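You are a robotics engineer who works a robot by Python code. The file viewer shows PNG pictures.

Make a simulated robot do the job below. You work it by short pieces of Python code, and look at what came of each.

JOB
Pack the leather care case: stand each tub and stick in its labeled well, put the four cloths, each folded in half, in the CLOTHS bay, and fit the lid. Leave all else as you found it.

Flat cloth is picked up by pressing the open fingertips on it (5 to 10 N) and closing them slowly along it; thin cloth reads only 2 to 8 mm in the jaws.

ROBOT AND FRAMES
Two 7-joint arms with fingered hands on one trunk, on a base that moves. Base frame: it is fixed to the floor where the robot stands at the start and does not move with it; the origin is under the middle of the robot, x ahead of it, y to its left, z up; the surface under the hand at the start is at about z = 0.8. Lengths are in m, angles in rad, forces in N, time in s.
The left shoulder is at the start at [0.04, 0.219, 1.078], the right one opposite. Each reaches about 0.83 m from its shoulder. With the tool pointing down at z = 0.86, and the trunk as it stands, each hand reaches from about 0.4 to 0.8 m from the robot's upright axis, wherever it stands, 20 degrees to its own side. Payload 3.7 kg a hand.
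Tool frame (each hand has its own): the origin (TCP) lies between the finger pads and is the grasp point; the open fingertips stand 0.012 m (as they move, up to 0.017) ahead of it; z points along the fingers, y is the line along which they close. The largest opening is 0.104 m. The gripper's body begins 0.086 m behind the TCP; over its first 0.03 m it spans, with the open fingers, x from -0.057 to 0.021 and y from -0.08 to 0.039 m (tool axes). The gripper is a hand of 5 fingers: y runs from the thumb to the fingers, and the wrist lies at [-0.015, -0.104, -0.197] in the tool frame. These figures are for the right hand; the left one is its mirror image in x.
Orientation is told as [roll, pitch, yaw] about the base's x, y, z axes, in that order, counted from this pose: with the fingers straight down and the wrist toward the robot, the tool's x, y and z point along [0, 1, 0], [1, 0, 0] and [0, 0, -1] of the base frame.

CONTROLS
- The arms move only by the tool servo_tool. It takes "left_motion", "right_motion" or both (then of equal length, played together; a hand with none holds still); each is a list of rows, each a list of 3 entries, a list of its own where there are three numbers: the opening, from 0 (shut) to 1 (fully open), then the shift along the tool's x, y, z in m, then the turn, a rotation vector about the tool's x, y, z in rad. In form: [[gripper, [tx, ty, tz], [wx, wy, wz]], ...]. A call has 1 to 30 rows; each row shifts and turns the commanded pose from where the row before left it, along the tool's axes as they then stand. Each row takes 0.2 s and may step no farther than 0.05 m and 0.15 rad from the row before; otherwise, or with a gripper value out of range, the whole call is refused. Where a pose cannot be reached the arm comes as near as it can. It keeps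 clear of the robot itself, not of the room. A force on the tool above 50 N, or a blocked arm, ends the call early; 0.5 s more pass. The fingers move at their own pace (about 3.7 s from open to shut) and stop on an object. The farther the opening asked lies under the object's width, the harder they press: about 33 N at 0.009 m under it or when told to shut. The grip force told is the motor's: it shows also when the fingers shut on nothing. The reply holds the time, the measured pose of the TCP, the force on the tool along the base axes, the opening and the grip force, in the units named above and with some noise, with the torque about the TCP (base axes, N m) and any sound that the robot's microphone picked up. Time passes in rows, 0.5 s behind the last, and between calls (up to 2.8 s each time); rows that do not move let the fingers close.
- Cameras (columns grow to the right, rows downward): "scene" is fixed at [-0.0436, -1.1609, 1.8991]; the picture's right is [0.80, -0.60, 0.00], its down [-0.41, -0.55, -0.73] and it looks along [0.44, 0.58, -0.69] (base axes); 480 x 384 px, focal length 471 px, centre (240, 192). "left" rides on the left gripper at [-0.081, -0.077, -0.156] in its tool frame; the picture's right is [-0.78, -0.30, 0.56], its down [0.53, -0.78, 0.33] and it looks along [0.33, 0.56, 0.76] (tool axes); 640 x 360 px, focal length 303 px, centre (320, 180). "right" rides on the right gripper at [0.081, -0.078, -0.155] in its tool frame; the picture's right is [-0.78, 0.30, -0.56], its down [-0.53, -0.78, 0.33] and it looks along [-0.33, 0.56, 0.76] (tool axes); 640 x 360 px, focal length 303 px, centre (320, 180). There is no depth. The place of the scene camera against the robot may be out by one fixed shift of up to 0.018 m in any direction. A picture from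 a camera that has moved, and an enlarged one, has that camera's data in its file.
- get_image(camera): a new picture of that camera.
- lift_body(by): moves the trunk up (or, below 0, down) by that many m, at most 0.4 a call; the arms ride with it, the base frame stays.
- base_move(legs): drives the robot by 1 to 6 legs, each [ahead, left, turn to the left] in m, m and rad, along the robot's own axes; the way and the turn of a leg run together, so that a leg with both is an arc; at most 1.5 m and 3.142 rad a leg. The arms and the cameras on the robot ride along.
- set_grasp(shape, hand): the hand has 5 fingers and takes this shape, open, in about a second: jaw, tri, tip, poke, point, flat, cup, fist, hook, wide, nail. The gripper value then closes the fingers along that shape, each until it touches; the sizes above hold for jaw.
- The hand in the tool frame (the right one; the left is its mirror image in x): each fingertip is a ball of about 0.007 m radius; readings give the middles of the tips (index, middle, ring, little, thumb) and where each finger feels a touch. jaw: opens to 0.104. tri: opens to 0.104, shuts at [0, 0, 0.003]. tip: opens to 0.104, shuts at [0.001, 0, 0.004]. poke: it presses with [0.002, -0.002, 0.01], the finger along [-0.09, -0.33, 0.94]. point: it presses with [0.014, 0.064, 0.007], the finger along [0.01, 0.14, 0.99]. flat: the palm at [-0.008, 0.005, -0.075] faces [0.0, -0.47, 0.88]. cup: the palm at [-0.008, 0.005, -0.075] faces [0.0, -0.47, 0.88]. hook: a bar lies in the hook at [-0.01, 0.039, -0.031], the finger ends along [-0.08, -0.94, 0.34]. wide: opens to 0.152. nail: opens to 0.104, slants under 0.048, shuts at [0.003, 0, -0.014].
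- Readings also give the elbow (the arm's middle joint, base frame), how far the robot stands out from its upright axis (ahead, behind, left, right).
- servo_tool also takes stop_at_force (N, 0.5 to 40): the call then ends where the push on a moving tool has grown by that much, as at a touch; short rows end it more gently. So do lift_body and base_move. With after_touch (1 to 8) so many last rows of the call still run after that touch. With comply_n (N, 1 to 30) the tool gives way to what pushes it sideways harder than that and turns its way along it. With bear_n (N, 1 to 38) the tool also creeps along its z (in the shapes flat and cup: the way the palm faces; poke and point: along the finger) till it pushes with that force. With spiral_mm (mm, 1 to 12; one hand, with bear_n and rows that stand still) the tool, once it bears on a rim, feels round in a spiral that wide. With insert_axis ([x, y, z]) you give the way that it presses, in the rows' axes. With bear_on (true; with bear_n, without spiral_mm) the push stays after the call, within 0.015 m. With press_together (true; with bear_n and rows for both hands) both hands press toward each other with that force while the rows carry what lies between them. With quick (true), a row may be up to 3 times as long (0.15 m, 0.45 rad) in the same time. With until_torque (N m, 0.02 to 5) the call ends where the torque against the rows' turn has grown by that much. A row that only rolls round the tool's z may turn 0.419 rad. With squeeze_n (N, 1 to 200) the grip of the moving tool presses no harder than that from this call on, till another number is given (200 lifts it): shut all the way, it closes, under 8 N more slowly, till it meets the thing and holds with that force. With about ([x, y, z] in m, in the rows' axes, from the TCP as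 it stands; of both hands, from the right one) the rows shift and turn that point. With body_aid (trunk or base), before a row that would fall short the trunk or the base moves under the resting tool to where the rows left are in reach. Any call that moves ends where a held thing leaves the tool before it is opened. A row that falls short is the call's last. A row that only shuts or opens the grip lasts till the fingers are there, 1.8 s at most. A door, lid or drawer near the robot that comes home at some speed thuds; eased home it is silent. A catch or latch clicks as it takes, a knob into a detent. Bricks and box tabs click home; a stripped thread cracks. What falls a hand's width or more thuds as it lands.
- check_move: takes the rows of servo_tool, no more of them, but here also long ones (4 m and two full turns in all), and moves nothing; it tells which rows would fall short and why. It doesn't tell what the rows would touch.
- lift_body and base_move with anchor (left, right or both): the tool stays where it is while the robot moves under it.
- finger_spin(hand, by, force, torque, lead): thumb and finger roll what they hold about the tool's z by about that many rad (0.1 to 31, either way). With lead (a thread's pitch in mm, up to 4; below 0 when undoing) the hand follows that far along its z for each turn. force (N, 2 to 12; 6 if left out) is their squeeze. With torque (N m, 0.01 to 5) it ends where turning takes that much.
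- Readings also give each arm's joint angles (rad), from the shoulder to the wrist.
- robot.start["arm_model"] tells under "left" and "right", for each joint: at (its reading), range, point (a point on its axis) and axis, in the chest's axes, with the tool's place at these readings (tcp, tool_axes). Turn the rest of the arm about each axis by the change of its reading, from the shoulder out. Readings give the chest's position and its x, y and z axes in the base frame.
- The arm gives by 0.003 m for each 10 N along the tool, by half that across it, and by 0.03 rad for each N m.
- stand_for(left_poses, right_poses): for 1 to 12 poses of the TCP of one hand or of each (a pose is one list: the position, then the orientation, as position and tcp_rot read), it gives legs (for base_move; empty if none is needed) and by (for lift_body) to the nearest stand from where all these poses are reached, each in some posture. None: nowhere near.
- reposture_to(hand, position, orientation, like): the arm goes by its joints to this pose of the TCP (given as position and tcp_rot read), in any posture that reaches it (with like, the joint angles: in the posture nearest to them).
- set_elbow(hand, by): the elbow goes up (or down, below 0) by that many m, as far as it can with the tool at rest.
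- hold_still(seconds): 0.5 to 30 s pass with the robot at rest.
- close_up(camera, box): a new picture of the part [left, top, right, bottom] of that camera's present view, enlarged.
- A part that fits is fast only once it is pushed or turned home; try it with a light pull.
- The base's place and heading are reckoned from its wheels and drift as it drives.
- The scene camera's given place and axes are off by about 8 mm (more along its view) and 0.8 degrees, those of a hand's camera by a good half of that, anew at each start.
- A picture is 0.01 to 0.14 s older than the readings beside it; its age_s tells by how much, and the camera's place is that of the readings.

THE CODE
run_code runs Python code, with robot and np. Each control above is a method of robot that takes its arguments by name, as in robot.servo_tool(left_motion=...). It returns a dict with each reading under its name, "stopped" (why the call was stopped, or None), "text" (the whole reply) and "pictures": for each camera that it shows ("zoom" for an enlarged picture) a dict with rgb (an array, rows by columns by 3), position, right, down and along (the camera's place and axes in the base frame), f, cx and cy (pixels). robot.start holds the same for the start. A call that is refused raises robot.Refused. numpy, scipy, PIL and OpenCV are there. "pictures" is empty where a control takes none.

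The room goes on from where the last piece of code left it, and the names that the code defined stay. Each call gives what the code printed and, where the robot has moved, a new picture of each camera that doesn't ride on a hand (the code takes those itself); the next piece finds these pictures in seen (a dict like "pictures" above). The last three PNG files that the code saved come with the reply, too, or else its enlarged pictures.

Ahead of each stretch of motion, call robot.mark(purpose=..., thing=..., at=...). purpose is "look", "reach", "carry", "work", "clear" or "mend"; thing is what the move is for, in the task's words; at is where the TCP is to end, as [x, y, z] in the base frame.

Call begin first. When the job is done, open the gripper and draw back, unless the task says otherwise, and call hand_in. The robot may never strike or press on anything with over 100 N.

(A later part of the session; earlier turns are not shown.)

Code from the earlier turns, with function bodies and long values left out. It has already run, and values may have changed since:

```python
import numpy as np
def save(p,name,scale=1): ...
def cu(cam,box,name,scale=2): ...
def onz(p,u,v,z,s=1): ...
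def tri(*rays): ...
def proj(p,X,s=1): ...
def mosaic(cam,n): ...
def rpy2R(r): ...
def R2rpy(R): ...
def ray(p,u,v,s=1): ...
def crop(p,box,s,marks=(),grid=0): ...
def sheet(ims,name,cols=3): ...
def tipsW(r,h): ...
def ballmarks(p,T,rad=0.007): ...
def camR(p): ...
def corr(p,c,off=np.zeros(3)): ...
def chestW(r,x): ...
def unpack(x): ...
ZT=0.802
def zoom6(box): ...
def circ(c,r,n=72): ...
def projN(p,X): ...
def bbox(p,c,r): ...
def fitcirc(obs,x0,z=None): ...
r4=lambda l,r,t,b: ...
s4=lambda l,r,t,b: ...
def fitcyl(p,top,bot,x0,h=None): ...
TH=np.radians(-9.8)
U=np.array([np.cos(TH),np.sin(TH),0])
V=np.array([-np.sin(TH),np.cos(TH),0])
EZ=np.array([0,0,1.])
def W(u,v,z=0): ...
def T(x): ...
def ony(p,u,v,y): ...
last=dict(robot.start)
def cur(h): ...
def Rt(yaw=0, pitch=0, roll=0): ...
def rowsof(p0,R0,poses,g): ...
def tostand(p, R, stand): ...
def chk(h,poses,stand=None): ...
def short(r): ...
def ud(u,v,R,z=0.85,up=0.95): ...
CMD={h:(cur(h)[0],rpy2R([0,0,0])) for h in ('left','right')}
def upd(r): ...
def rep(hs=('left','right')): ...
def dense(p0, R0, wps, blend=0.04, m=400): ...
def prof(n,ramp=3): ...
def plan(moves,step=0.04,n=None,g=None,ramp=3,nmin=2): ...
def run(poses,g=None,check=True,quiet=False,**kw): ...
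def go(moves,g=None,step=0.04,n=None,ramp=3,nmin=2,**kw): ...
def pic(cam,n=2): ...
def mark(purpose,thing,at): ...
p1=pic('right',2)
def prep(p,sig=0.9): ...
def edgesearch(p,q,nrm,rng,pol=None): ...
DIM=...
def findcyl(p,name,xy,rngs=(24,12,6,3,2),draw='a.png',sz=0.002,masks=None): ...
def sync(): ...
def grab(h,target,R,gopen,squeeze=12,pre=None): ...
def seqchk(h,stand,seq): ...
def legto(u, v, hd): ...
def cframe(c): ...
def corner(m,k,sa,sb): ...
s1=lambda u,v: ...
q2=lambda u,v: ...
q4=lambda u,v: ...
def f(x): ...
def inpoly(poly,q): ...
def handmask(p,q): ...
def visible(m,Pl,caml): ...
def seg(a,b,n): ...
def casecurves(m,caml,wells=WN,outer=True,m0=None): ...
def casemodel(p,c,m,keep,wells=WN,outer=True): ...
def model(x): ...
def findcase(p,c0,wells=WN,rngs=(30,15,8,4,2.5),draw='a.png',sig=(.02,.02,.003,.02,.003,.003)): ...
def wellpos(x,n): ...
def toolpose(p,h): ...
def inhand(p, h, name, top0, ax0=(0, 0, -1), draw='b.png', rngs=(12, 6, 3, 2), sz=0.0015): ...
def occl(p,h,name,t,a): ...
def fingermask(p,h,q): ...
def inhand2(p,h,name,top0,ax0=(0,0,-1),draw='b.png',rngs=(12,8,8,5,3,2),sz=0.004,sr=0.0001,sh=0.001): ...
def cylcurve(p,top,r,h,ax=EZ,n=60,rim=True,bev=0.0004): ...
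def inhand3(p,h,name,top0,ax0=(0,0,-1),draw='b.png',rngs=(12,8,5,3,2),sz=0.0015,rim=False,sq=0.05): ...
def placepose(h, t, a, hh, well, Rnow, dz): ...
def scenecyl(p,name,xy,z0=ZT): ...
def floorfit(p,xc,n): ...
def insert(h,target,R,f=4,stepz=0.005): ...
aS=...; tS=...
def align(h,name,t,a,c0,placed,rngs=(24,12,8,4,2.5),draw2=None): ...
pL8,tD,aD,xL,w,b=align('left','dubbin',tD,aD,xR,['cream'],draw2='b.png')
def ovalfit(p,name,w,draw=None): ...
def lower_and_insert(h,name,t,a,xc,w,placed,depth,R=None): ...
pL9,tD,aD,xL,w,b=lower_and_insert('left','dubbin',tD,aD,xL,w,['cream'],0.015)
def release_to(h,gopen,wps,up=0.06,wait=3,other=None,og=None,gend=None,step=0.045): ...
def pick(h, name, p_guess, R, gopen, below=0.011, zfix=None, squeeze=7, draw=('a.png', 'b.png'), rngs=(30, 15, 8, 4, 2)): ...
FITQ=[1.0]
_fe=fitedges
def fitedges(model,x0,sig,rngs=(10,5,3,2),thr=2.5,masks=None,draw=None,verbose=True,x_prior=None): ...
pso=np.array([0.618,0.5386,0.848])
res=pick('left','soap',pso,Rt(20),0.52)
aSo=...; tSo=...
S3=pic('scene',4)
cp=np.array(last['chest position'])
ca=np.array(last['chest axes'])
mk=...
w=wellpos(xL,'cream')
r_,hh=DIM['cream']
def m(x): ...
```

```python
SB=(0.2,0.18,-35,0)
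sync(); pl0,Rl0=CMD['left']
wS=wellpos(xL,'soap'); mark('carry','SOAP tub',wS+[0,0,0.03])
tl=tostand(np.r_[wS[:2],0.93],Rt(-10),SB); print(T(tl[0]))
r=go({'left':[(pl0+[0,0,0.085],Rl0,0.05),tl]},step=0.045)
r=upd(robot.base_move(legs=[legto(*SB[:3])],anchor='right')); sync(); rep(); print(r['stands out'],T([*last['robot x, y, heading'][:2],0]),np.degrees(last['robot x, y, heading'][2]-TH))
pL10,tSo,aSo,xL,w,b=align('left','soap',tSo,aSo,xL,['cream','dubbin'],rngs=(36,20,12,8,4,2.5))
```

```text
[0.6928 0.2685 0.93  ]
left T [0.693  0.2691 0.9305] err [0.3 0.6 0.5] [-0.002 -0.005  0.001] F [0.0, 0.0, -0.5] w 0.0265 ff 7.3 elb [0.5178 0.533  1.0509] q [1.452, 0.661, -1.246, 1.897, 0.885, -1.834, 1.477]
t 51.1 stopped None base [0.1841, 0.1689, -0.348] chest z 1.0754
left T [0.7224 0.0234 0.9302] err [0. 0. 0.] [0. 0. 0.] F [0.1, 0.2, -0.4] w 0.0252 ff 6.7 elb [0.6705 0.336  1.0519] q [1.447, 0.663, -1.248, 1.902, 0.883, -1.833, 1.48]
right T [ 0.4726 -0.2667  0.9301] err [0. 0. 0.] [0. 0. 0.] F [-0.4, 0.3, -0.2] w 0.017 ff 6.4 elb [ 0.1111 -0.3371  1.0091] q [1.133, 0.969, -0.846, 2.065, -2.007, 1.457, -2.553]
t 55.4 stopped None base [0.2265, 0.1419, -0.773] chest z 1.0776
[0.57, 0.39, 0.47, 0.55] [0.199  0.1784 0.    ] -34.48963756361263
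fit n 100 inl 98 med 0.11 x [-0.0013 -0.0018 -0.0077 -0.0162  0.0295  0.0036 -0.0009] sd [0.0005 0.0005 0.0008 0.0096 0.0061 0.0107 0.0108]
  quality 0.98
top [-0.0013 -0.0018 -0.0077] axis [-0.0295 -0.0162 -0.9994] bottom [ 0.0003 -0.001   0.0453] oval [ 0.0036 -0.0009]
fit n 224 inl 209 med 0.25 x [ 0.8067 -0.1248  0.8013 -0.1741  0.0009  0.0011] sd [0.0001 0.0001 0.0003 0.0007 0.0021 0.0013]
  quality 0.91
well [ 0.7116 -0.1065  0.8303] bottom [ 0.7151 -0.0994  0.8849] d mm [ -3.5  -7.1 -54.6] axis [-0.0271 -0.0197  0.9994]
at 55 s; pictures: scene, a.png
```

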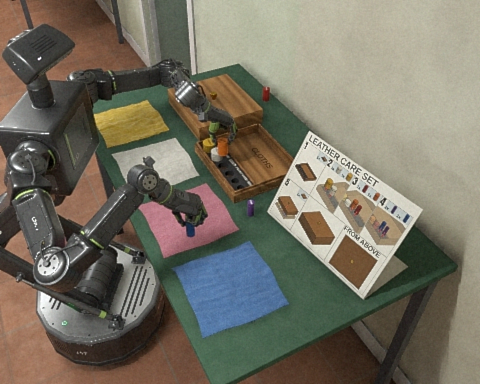

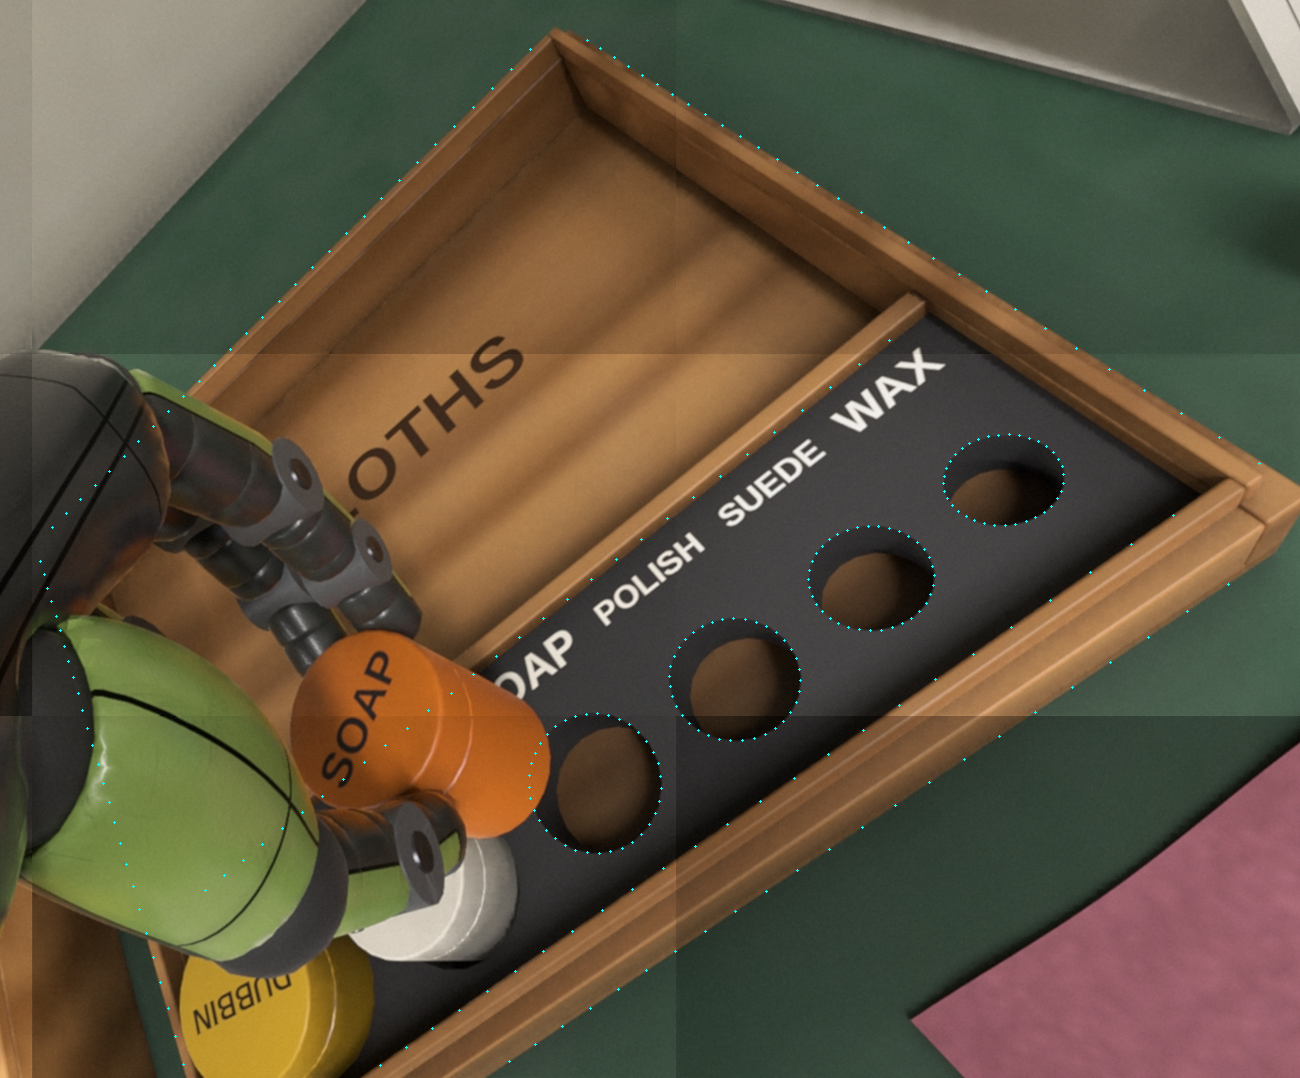

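```python
a_use=aSo+[0.010,0.003,0]; t_use=(tSo-aSo*DIM['soap'][1])+a_use*DIM['soap'][1]
def lower_and_insert(h,name,t,a,xc,w,placed,depth,R=None,pre=None):
    sync(); hh=DIM[name][1]
    tp=placepose(h,t,a,hh,w,CMD[h][1] if R is None else R,0.004)
    gap=CMD[h][0][2]-tp[0][2]
    go({h:([(tp[0]+EZ*min(0.03,gap*0.6),tp[1],0.015)] if gap>0.025 else [])+[tp]},step=0.02,ramp=2)
    p,t,a,xc,w,b=align(h,name,t,a,xc,placed,rngs=(12,8,4,2.5))
    if np.linalg.norm((w-b)[:2])>0.003: print('not aligned'); return p,t,a,xc,w,b
    pos,R=cur(h); tg=pos+(w-b)-EZ*depth
    insert(h,tg,R,stepz=0.004); print('depth mm',(w[2]-(cur(h)[0]+cur(h)[1]@(t-a*hh))[2])*1000)
    return p,t,a,xc,w,b
pL11,tSo,aSo,xL,w,b=lower_and_insert('left','soap',t_use,a_use,xL,w,['cream','dubbin'],0.0175)
save(pic('left',2),'b.png')
```

```text
left T [0.7207 0.0164 0.8799] err [-0.2 -0.   0.4] [0.001 0.001 0.001] F [0.6, 0.2, -0.6] w 0.0252 ff 7.0 elb [0.6673 0.3373 1.0249] q [1.346, 0.663, -1.283, 1.897, 0.803, -1.751, 1.52]
t 57.2 stopped None base [0.2265, 0.1419, -0.773] chest z 1.0776
fit n 98 inl 94 med 0.19 x [-0.0013 -0.0022 -0.0077 -0.0173  0.0302  0.0094  0.0099] sd [0.0005 0.0005 0.0008 0.0092 0.0066 0.0103 0.011 ]
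  quality 0.97
top [-0.0013 -0.0022 -0.0077] axis [-0.0302 -0.0173 -0.9994] bottom [ 0.0003 -0.0013  0.0452] oval [0.0094 0.0099]
fit n 189 inl 175 med 0.26 x [ 0.8065 -0.1253  0.801  -0.175   0.0007  0.0008] sd [0.0001 0.0001 0.0002 0.0009 0.002  0.0011]
  quality 0.88
well [ 0.7114 -0.1069  0.8299] bottom [ 0.711  -0.1064  0.8347] d mm [ 0.4 -0.5 -4.8] axis [-0.0068 -0.0095  0.9999]
left T [0.7215 0.0156 0.8582] err [ 0.2 -0.4  0.6] [0. 0. 0.] F [-0.4, 0.6, -0.4] w 0.0252 ff 7.3 elb [0.6658 0.3394 1.0141] q [1.304, 0.663, -1.302, 1.888, 0.763, -1.716, 1.531]
t 58.9 stopped None base [0.2265, 0.1419, -0.773] chest z 1.0776
depth mm 16.92706556536394
at 59 s; pictures: scene, a.png, b.png
```

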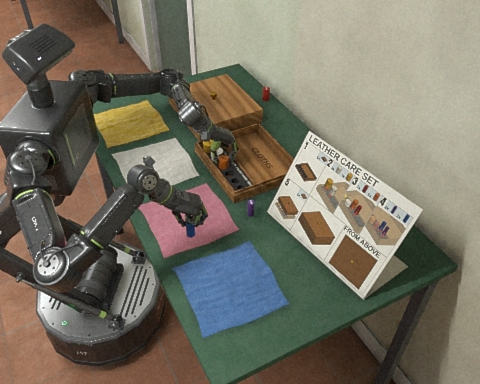

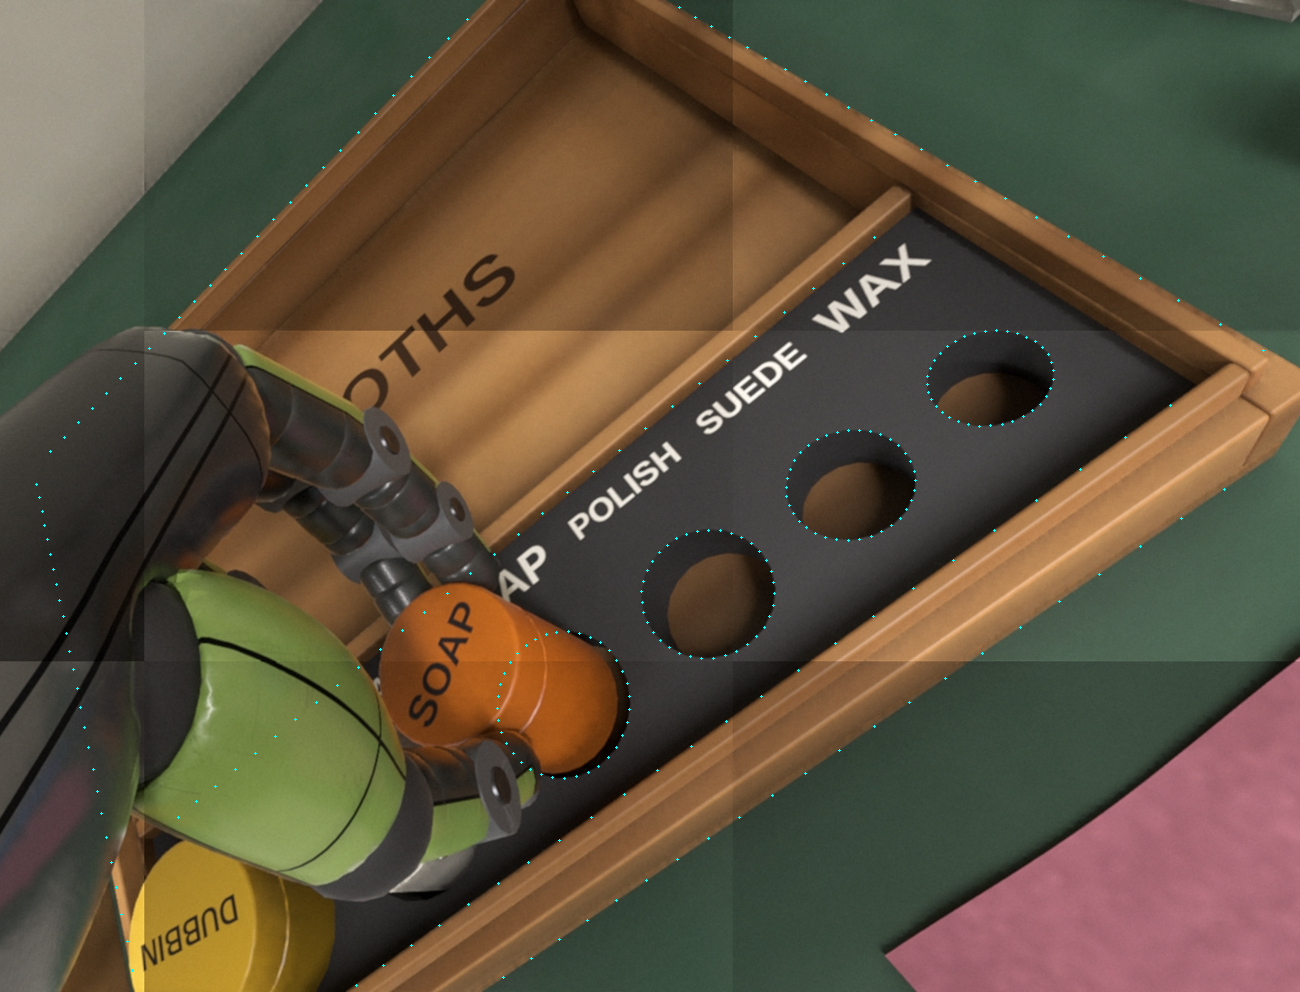

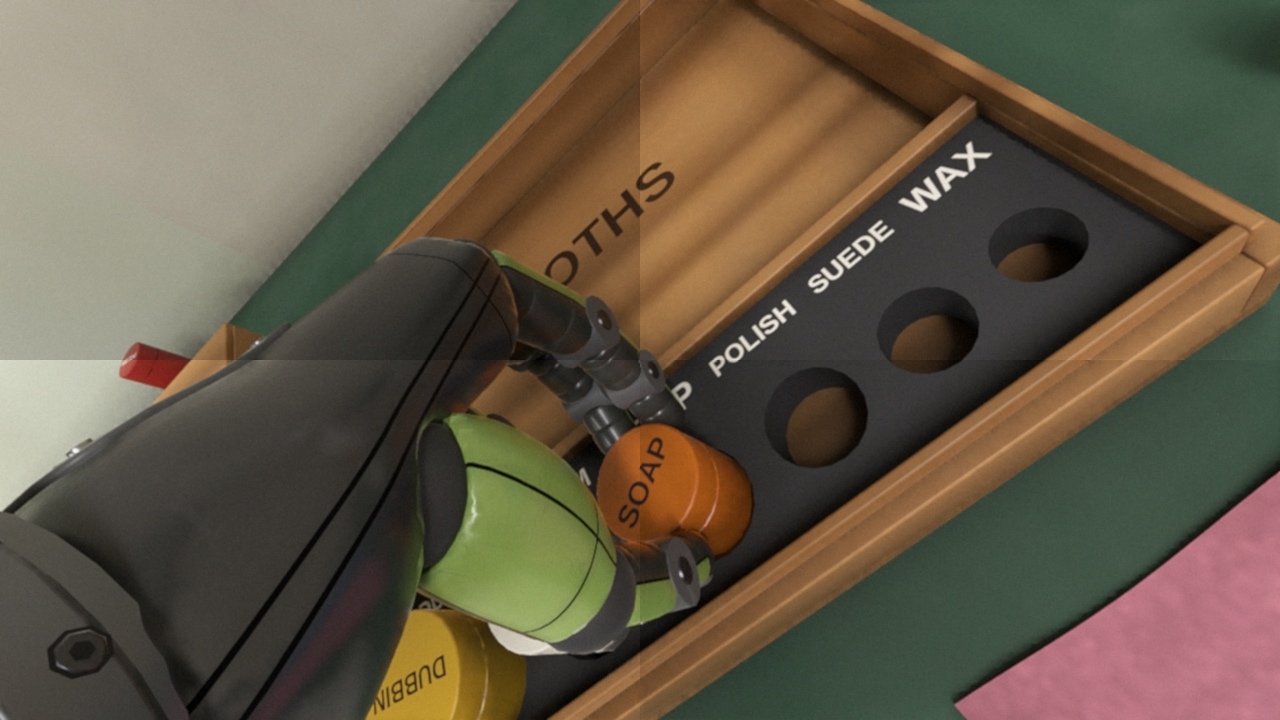

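```python
crop(S3,(1380,1230,1700,1536),3,grid=20).save('a.png')
for uv in [(1410,1303),(1500,1415),(1445,1283),(1530,1385)]: print(uv,T(onz(S3,*uv,0.0)),T(onz(S3,*uv,0.08)))
print('p1 skirting',T(onz(p1,625,213,0)),T(onz(p1,590,208,0)),T(onz(p1,650,190,0.09)))
for pit in (0,4,7,10):
    for yw in (0,-10):
        print(pit,yw,seqchk('left',None,[(.75,.05,.94,Rt(-10)),(1.05,.33,.94,Rt(yw,pit)),(1.094,.364,.90,Rt(yw,pit)),(1.094,.364,.85,Rt(yw,pit))])[:150])
```

```text
(1410, 1303) [ 1.162  -0.3662  0.    ] [ 1.1203 -0.3988  0.08  ]
(1500, 1415) [ 1.1638 -0.5208  0.    ] [ 1.1219 -0.5469  0.08  ]
(1445, 1283) [ 1.2135 -0.3641  0.    ] [ 1.1696 -0.3968  0.08  ]
(1530, 1385) [ 1.2159 -0.5084  0.    ] [ 1.1718 -0.535   0.08  ]
p1 skirting [ 1.155  -1.3532  0.    ] [ 1.1526 -1.2488  0.    ] [ 1.1698 -1.3727  0.09  ]
0 0 left hand would fall short: row 3, 4 (row 3: joint 4 at its end (1 is at the shoulder); short by 0.039 m and 0.0 rad; no clear posture reaches the las
0 -10 left hand would fall short: row 3, 4 (row 3: the arm is stretched; short by 0.046 m and 0.0 rad; no clear posture reaches the last pose from here; it 
4 0 left hand would fall short: row 3, 4 (row 3: the arm is stretched; short by 0.018 m and 0.0 rad; no clear posture reaches the last pose from here; it 
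4 -10 left hand would fall short: row 3, 4 (row 3: the arm is stretched; short by 0.026 m and 0.0 rad; no clear posture reaches the last pose from here; it 
7 0 left hand would fall short: row 4 (row 4: the arm is stretched; short by 0.019 m and 0.0 rad; no clear posture reaches the last pose from here; it doe
7 -10 left hand would fall short: row 3, 4 (row 3: the arm is stretched; short by 0.012 m and 0.0 rad; no clear posture reaches the last pose from here; it 
10 0 ok
10 -10 ok
at 59 s; pictures: scene, a.png
```

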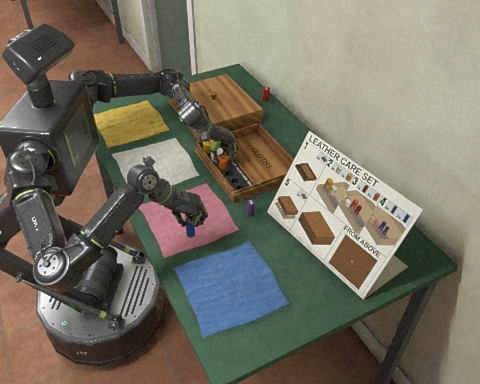

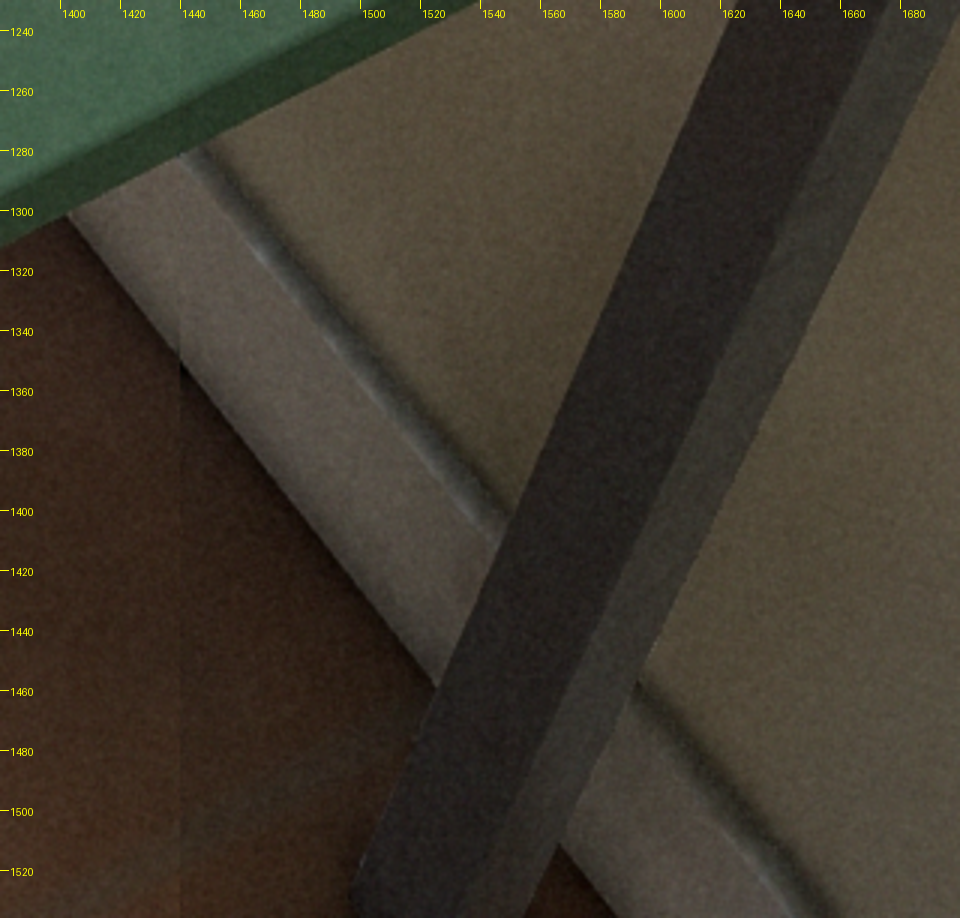

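```python
ppo=np.array([1.1398,0.1726,0.848]); Rp=Rt(0,13)
mark('reach','POLISH stick',ppo)
r=release_to('left',0.46,[(W(0.98,0.27,0.945),Rt(-3,10),0.1),(ppo+[0,0,0.06],Rp)],up=0.075)
res=pick('left','polish',ppo,Rp,0.44,below=0.0145)
if res: tP,aP=res
```

```text
left T [1.0956 0.365  0.9086] err [1.9 0.6 0.6] [-0.    -0.002 -0.004] F [0.1, -0.2, -0.1] w 0.0476 ff 0.1 elb [0.6581 0.4253 1.054 ] q [1.403, 0.944, -1.091, 0.599, 1.009, -0.827, 0.288]
t 64.0 stopped None base [0.2265, 0.1419, -0.773] chest z 1.0776
fit n 97 inl 94 med 0.34 x [1.1464 0.1688 0.8037] sd [0.0004 0.0002 0.0007]
  quality 0.82
grasp at [1.1461 0.1691 0.8478] [1.1006 0.3617 0.8478]
left T [1.0994 0.3606 0.848 ] err [-1.4 -0.9  0.2] [-0.002  0.     0.005] F [0.2, 0.0, -0.4] w 0.0462 ff 0.2 elb [0.6592 0.4081 1.0298] q [1.299, 0.881, -1.066, 0.496, 1.019, -0.7, 0.281]
t 65.8 stopped None base [0.2265, 0.1419, -0.773] chest z 1.0776
fit n 80 inl 66 med 0.34 x [1.1466 0.1684 0.803 ] sd [0.0004 0.0002 0.0005]
  quality 0.85
off [0.0011 0.0004]
left T [1.0993 0.3603 0.8477] err [-0.1 -0.3 -0.3] [0. 0. 0.] F [0.3, 0.0, 0.2] w 0.0241 ff 4.9 elb [0.6592 0.4081 1.0298] q [1.299, 0.88, -1.066, 0.494, 1.019, -0.7, 0.281]
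t 67.7 stopped None base [0.2265, 0.1419, -0.773] chest z 1.0776
[[-0.0094, 0.0178, 0.0036], [0.0082, 0.0188, 0.0032], [0.0237, -0.0063, -0.0616], [0.0353, -0.008, -0.0671], [0.0001, -0.0213, 0.0029]] [[-0.0062, 0.0145, 0.0034], [0.0055, 0.0146, 0.0028], None, None, [0.0009, -0.0154, 0.0042]]
fit n 109 inl 101 med 0.17 x [ 0.0009  0.0038 -0.0107 -0.0178 -0.0006  0.0155  0.0089] sd [0.0006 0.0006 0.0009 0.0103 0.0065 0.0122 0.0094]
  quality 1.0
top [ 0.0009  0.0038 -0.0107] axis [-0.0013  0.2077 -0.9782] bottom [ 0.001  -0.0078  0.0441] oval [0.0155 0.0089]
at 68 s; pictures: scene, a.png, b.png
```

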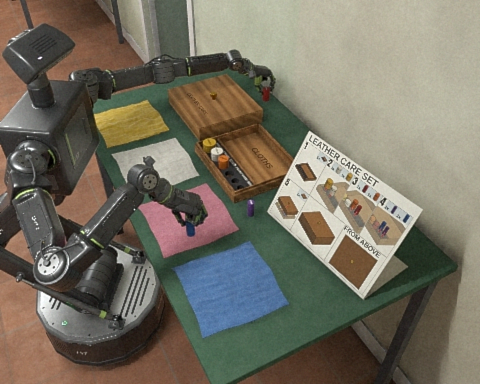

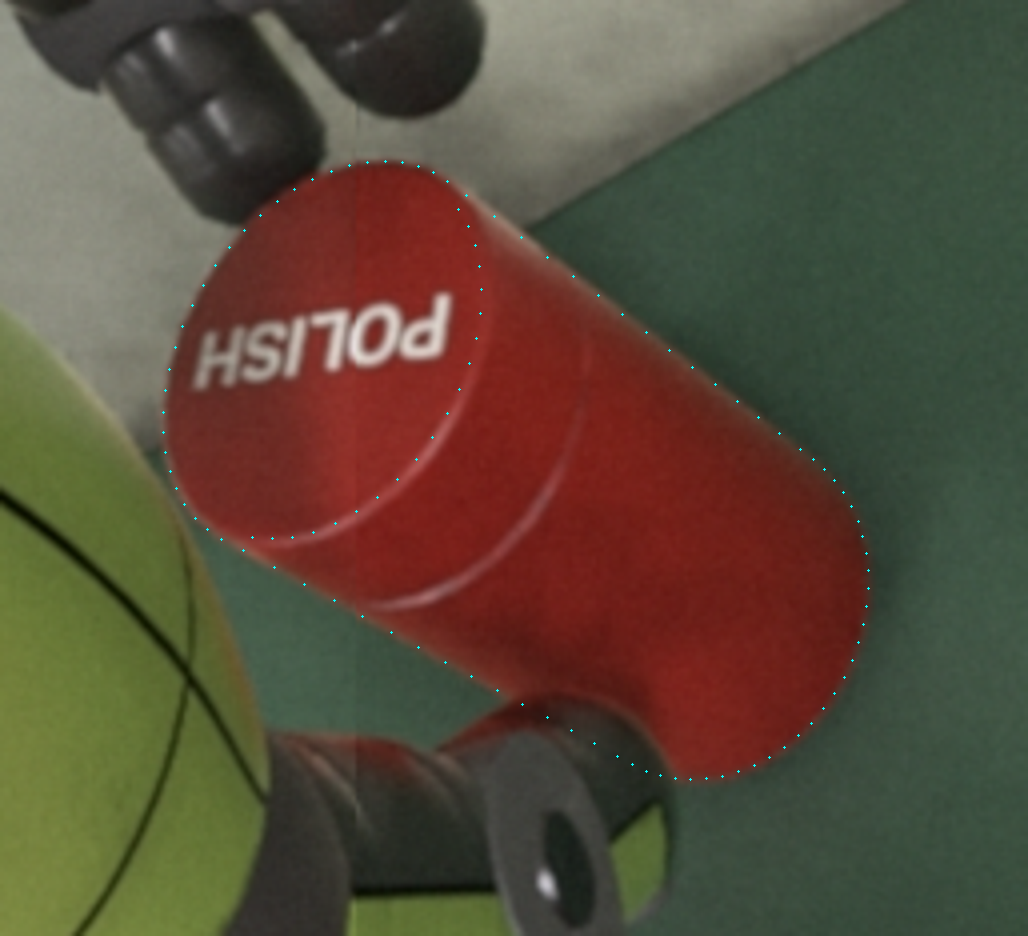

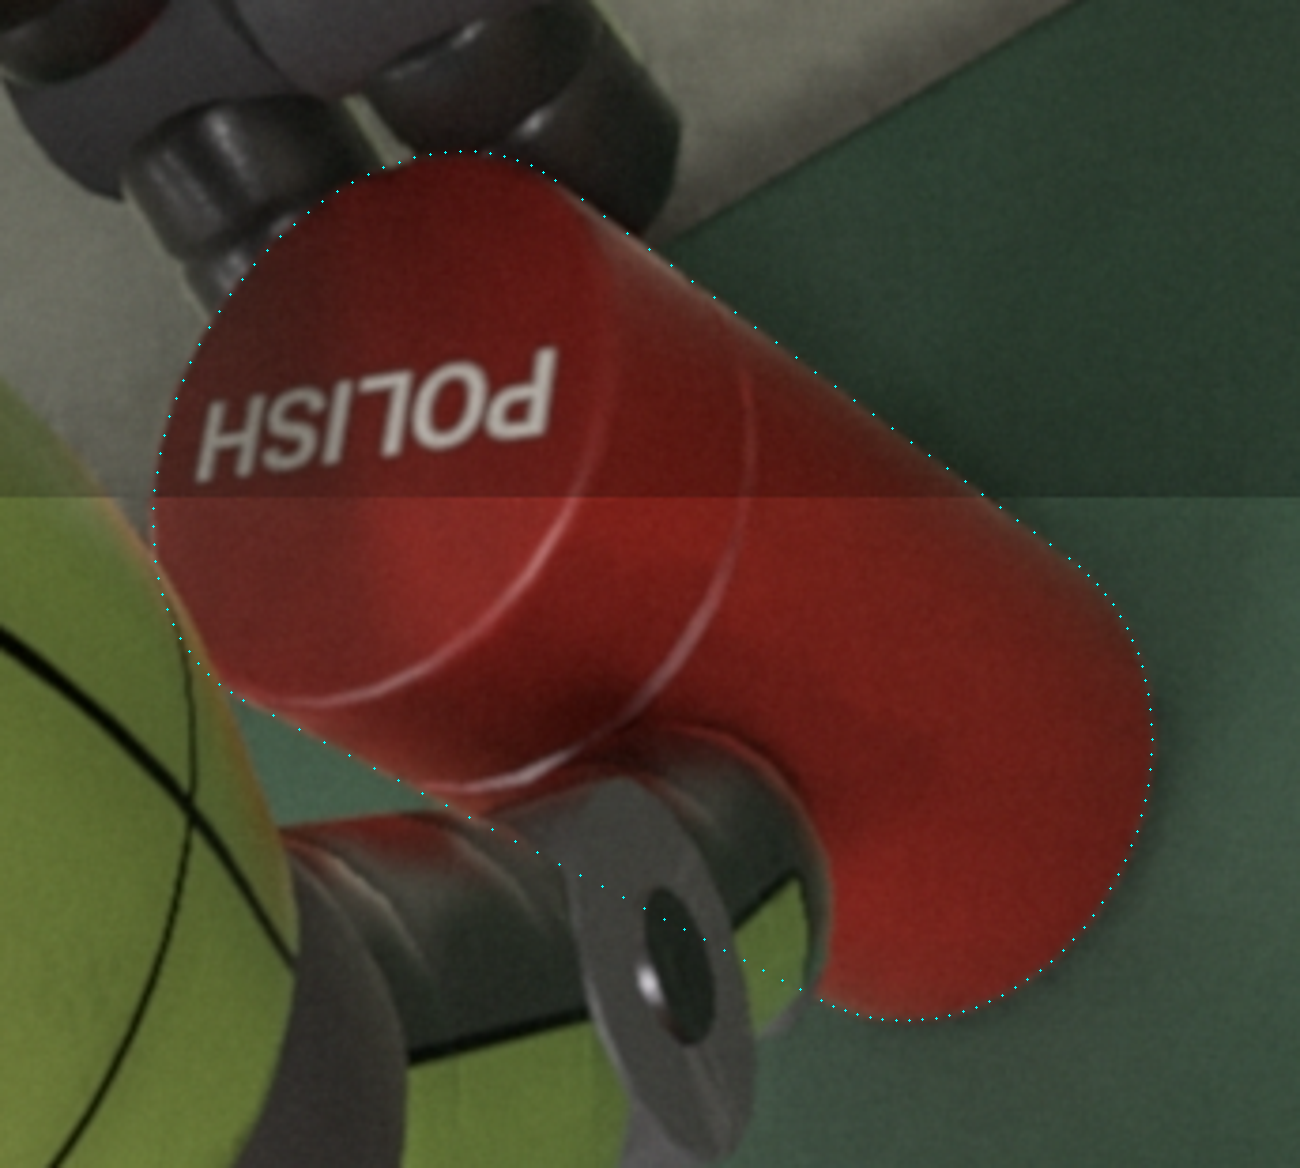

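```python
sync(); pl0,Rl0=CMD['left']
wP=wellpos(xL,'polish'); mark('carry','POLISH stick',wP+[0,0,0.03])
tp=placepose('left',tP,aP,0.056,wP,Rt(-8,13),0.04)
r=go({'left':[(pl0+[-0.005,0,0.11],Rl0,0.05),(np.r_[tp[0][:2],0.945],tp[1],0.04),tp]},step=0.042)
pL12,tP,aP,xL,w,b=align('left','polish',tP,aP,xL,['cream','dubbin','soap'],draw2='b.png')
```

```text
left T [ 0.7169 -0.0315  0.9143] err [-0.3  0.8 -0.4] [ 0.006  0.001 -0.005] F [0.1, 0.3, -0.2] w 0.0238 ff 7.1 elb [0.664  0.2801 1.0362] q [1.407, 0.485, -1.342, 1.857, 0.599, -1.869, 1.581]
t 72.6 stopped None base [0.2265, 0.1419, -0.773] chest z 1.0782
fit n 108 inl 106 med 0.14 x [ 0.0003  0.0034 -0.0107 -0.005   0.0061  0.0153  0.0094] sd [0.0005 0.0005 0.0007 0.0084 0.0056 0.011  0.0086]
  quality 0.95
top [ 0.0003  0.0034 -0.0107] axis [-0.0073  0.2028 -0.9792] bottom [ 0.0007 -0.008   0.0441] oval [0.0153 0.0094]
fit n 163 inl 159 med 0.19 x [ 0.8066 -0.1254  0.8017 -0.1737  0.0012  0.0006] sd [0.0002 0.0001 0.0003 0.001  0.0023 0.0013]
  quality 0.94
well [ 0.7032 -0.1538  0.8306] bottom [ 0.7025 -0.1526  0.8695] d mm [  0.7  -1.1 -38.9] axis [-0.0052 -0.0101  0.9999]
at 73 s; pictures: scene, b.png, a.png
```

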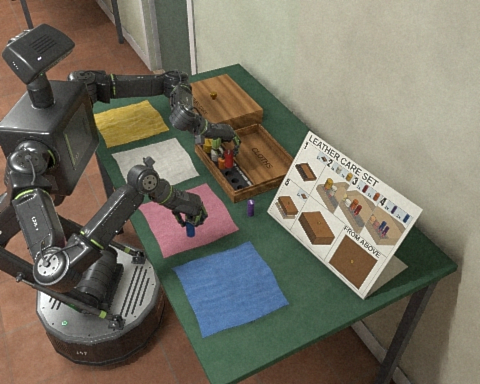

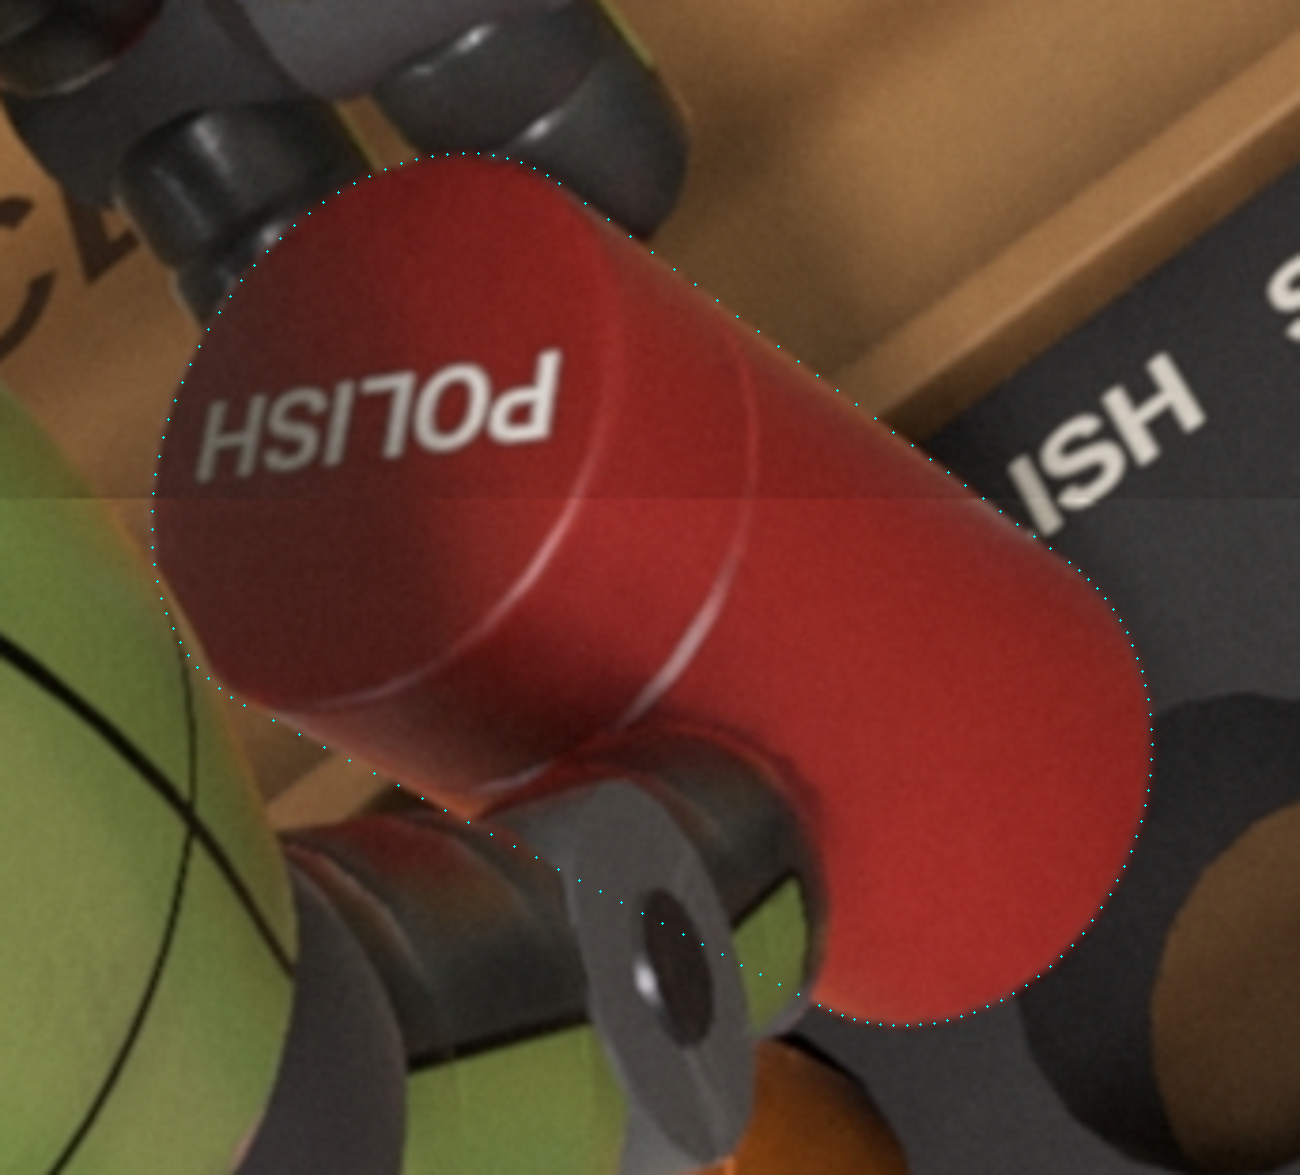

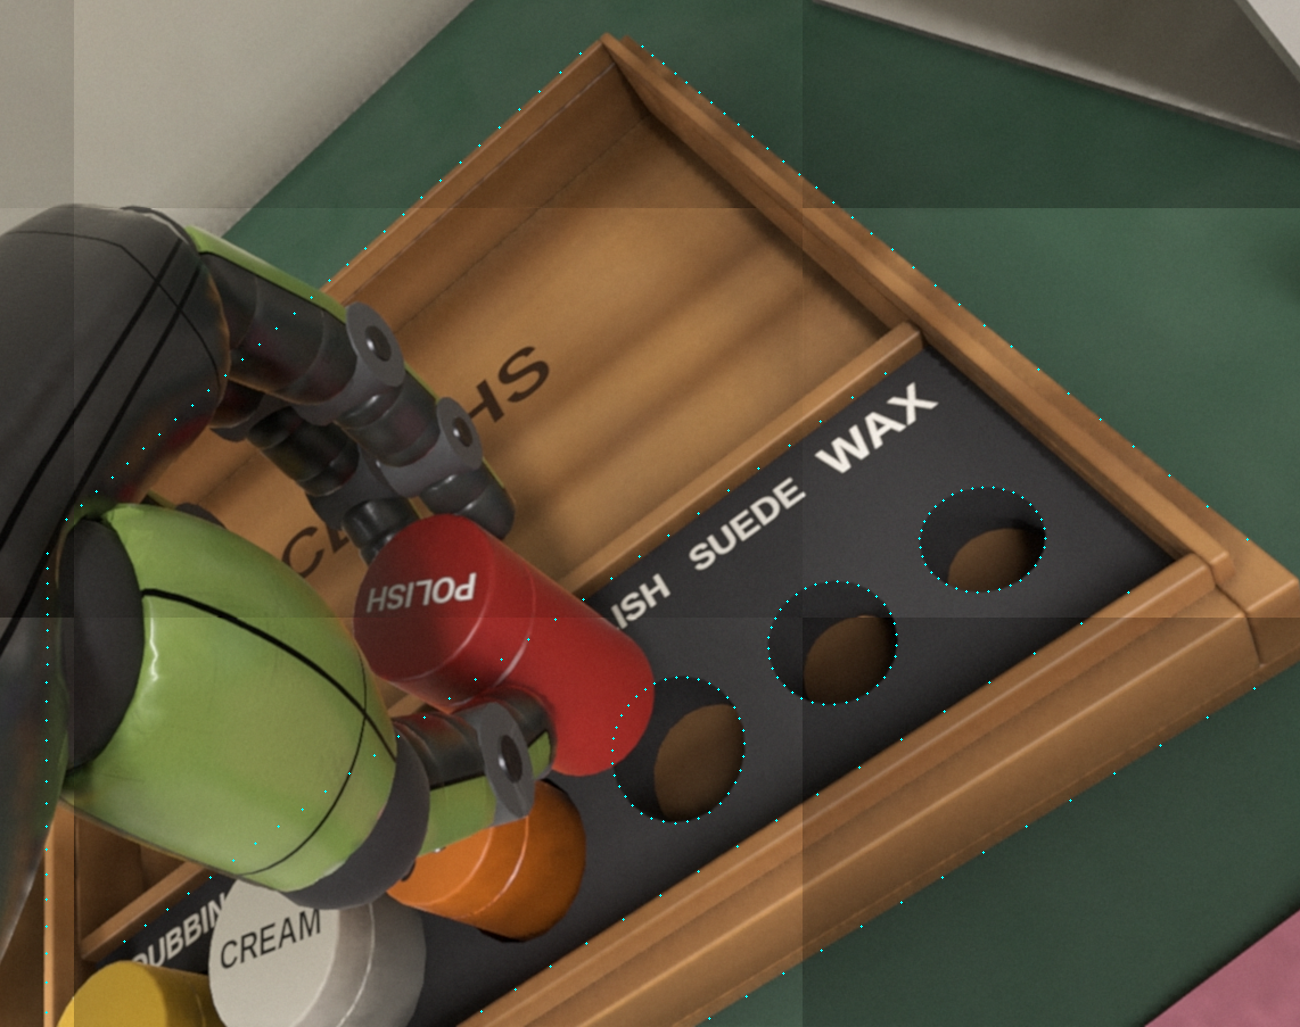

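```python
pL13,tP,aP,xL,w,b=lower_and_insert('left','polish',tP,aP,xL,w,['cream','dubbin','soap'],0.015)
save(pic('left',2),'b.png')
```

```text
left T [ 0.7182 -0.0321  0.8789] err [ 0.3 -0.1 -0.5] [-0.001 -0.005 -0.   ] F [0.1, 0.2, -0.2] w 0.0238 ff 6.9 elb [0.6622 0.2848 1.016 ] q [1.337, 0.496, -1.377, 1.857, 0.529, -1.819, 1.618]
t 73.4 stopped None base [0.2265, 0.1419, -0.773] chest z 1.0782
fit n 106 inl 100 med 0.19 x [ 0.0003  0.0031 -0.0108 -0.007   0.005   0.0192  0.0101] sd [0.0005 0.0005 0.0007 0.0097 0.006  0.0124 0.0091]
  quality 0.96
top [ 0.0003  0.0031 -0.0108] axis [-0.0122  0.1959 -0.9805] bottom [ 0.001  -0.0079  0.0441] oval [0.0192 0.0101]
fit n 150 inl 142 med 0.19 x [ 0.8064 -0.1257  0.8013 -0.1742  0.0011  0.0009] sd [0.0002 0.0001 0.0003 0.001  0.0022 0.0011]
  quality 0.91
well [ 0.703  -0.1541  0.8302] bottom [ 0.7039 -0.1537  0.8341] d mm [-0.8 -0.4 -3.9] axis [-0.0129 -0.0014  0.9999]
left T [ 0.7172 -0.0327  0.8611] err [-0.3 -0.   1.1] [-0.    -0.     0.002] F [0.2, 0.0, -0.5] w 0.0238 ff 6.8 elb [0.6611 0.2855 1.0108] q [1.326, 0.497, -1.417, 1.852, 0.513, -1.789, 1.649]
t 74.7 stopped None base [0.2265, 0.1419, -0.773] chest z 1.0769
depth mm 13.904640082578856
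at 75 s; pictures: scene, a.png, b.png
```

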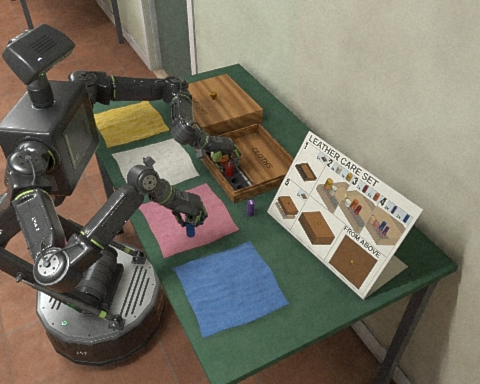

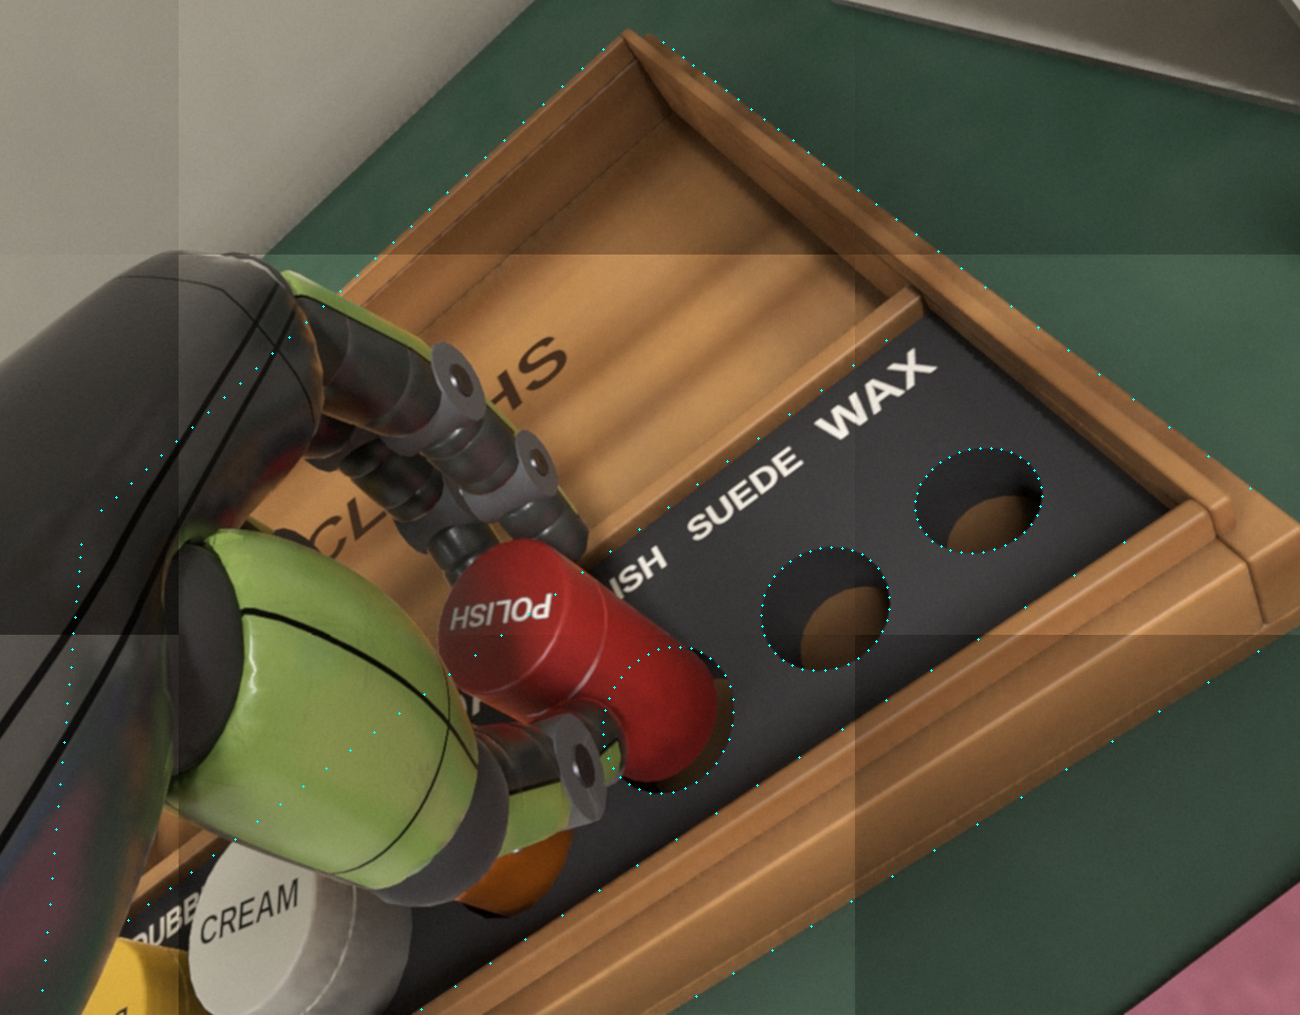

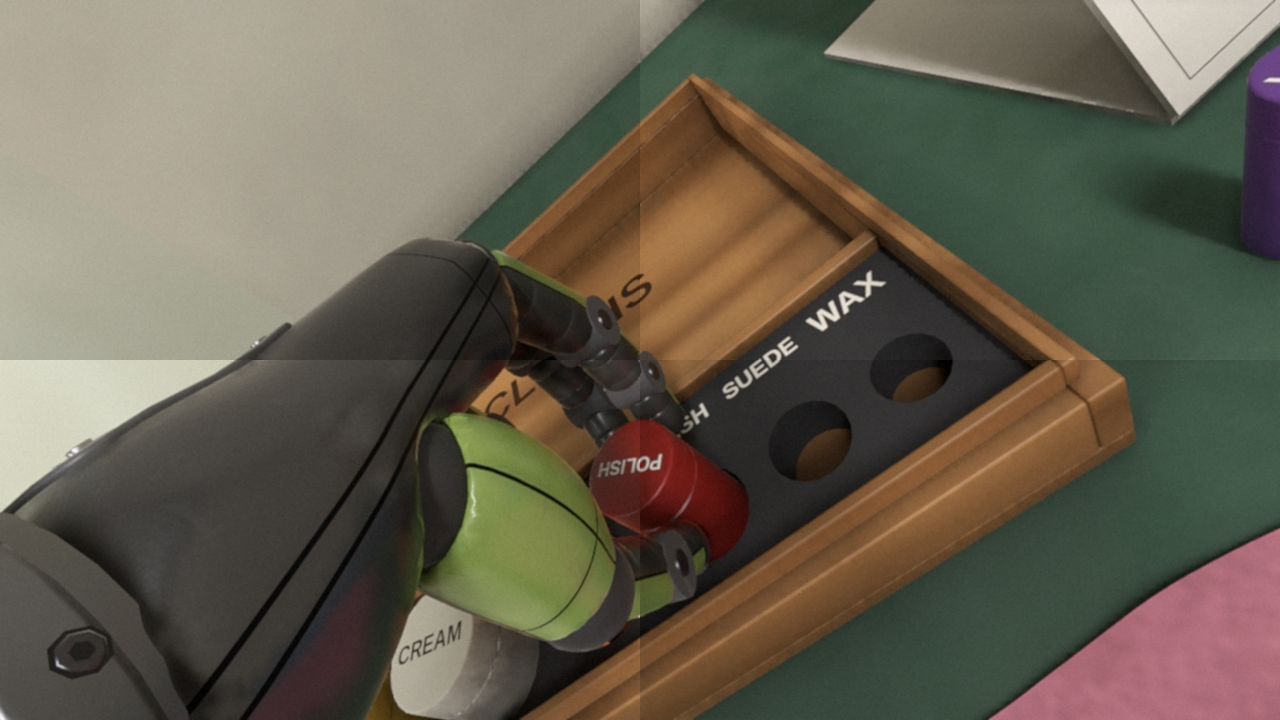

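```python
wSu=wellpos(xL,'suede')+[0.003,0.003,0]; mark('carry','SUEDE stick',wSu+[0,0,0.03])
tp=placepose('right',tS,aS,0.056,wSu,Rt(-5),0.04)
sync(); p0,R0_=CMD['left']
psl=[(p0,R0_)]*3+plan({'left':[(p0+[0,0,0.07],R0_,0.035),(W(0.75,0.2,0.95),Rt(-20))]},step=0.045)['left']
n=len(psl); k=5
psr=[CMD['right']]*k+plan({'right':[(np.r_[tp[0][:2],0.935],tp[1],0.03),tp]},n=n-k+2)['right']; psl+=[psl[-1]]*2
r=run({'left':psl,'right':psr},{'left':0.41,'right':0})
PL=['cream','dubbin','soap','polish']
pR14,tS,aS,xR,w,b=align('right','suede',tS,aS,xL,PL,rngs=(30,20,12,8,4,2.5),draw2='b.png')
```

```text
left T [0.7503 0.1995 0.9482] err [ 0.2 -0.5 -1.8] [-0.001  0.005 -0.004] F [-0.1, 0.1, -0.1] w 0.0432 ff 0.1 elb [0.6071 0.527  1.0659] q [1.346, 1.307, -1.058, 2.171, 1.122, -1.532, 1.047]
right T [ 0.7204 -0.0704  0.9179] err [-0.2 -0.2 -0.5] [-0.005  0.001  0.   ] F [-0.6, -0.1, -0.4] w 0.0177 ff 6.9 elb [ 0.3641 -0.205   1.028 ] q [1.386, 0.061, -1.162, 1.312, -2.267, 1.37, -2.525]
t 79.8 stopped None base [0.2265, 0.1419, -0.773] chest z 1.0776
fit n 117 inl 115 med 0.12 x [ 0.      0.0011 -0.0076  0.0061 -0.0122  0.0023 -0.0055] sd [0.0005 0.0005 0.0008 0.0073 0.0054 0.0122 0.0096]
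  quality 0.98
top [ 0.      0.0011 -0.0076] axis [ 0.0122  0.0061 -0.9999] bottom [-0.0006  0.0007  0.0483] oval [ 0.0023 -0.0055]
fit n 79 inl 75 med 0.15 x [ 0.808  -0.1216  0.8022 -0.1711  0.0008 -0.0018] sd [0.0001 0.0003 0.0003 0.0011 0.0025 0.0016]
  quality 0.76
well [ 0.6975 -0.192   0.8308] bottom [ 0.6987 -0.1939  0.8696] d mm [ -1.1   1.9 -38.8] axis [0.0047 0.0331 0.9994]
at 80 s; pictures: scene, b.png, a.png
```

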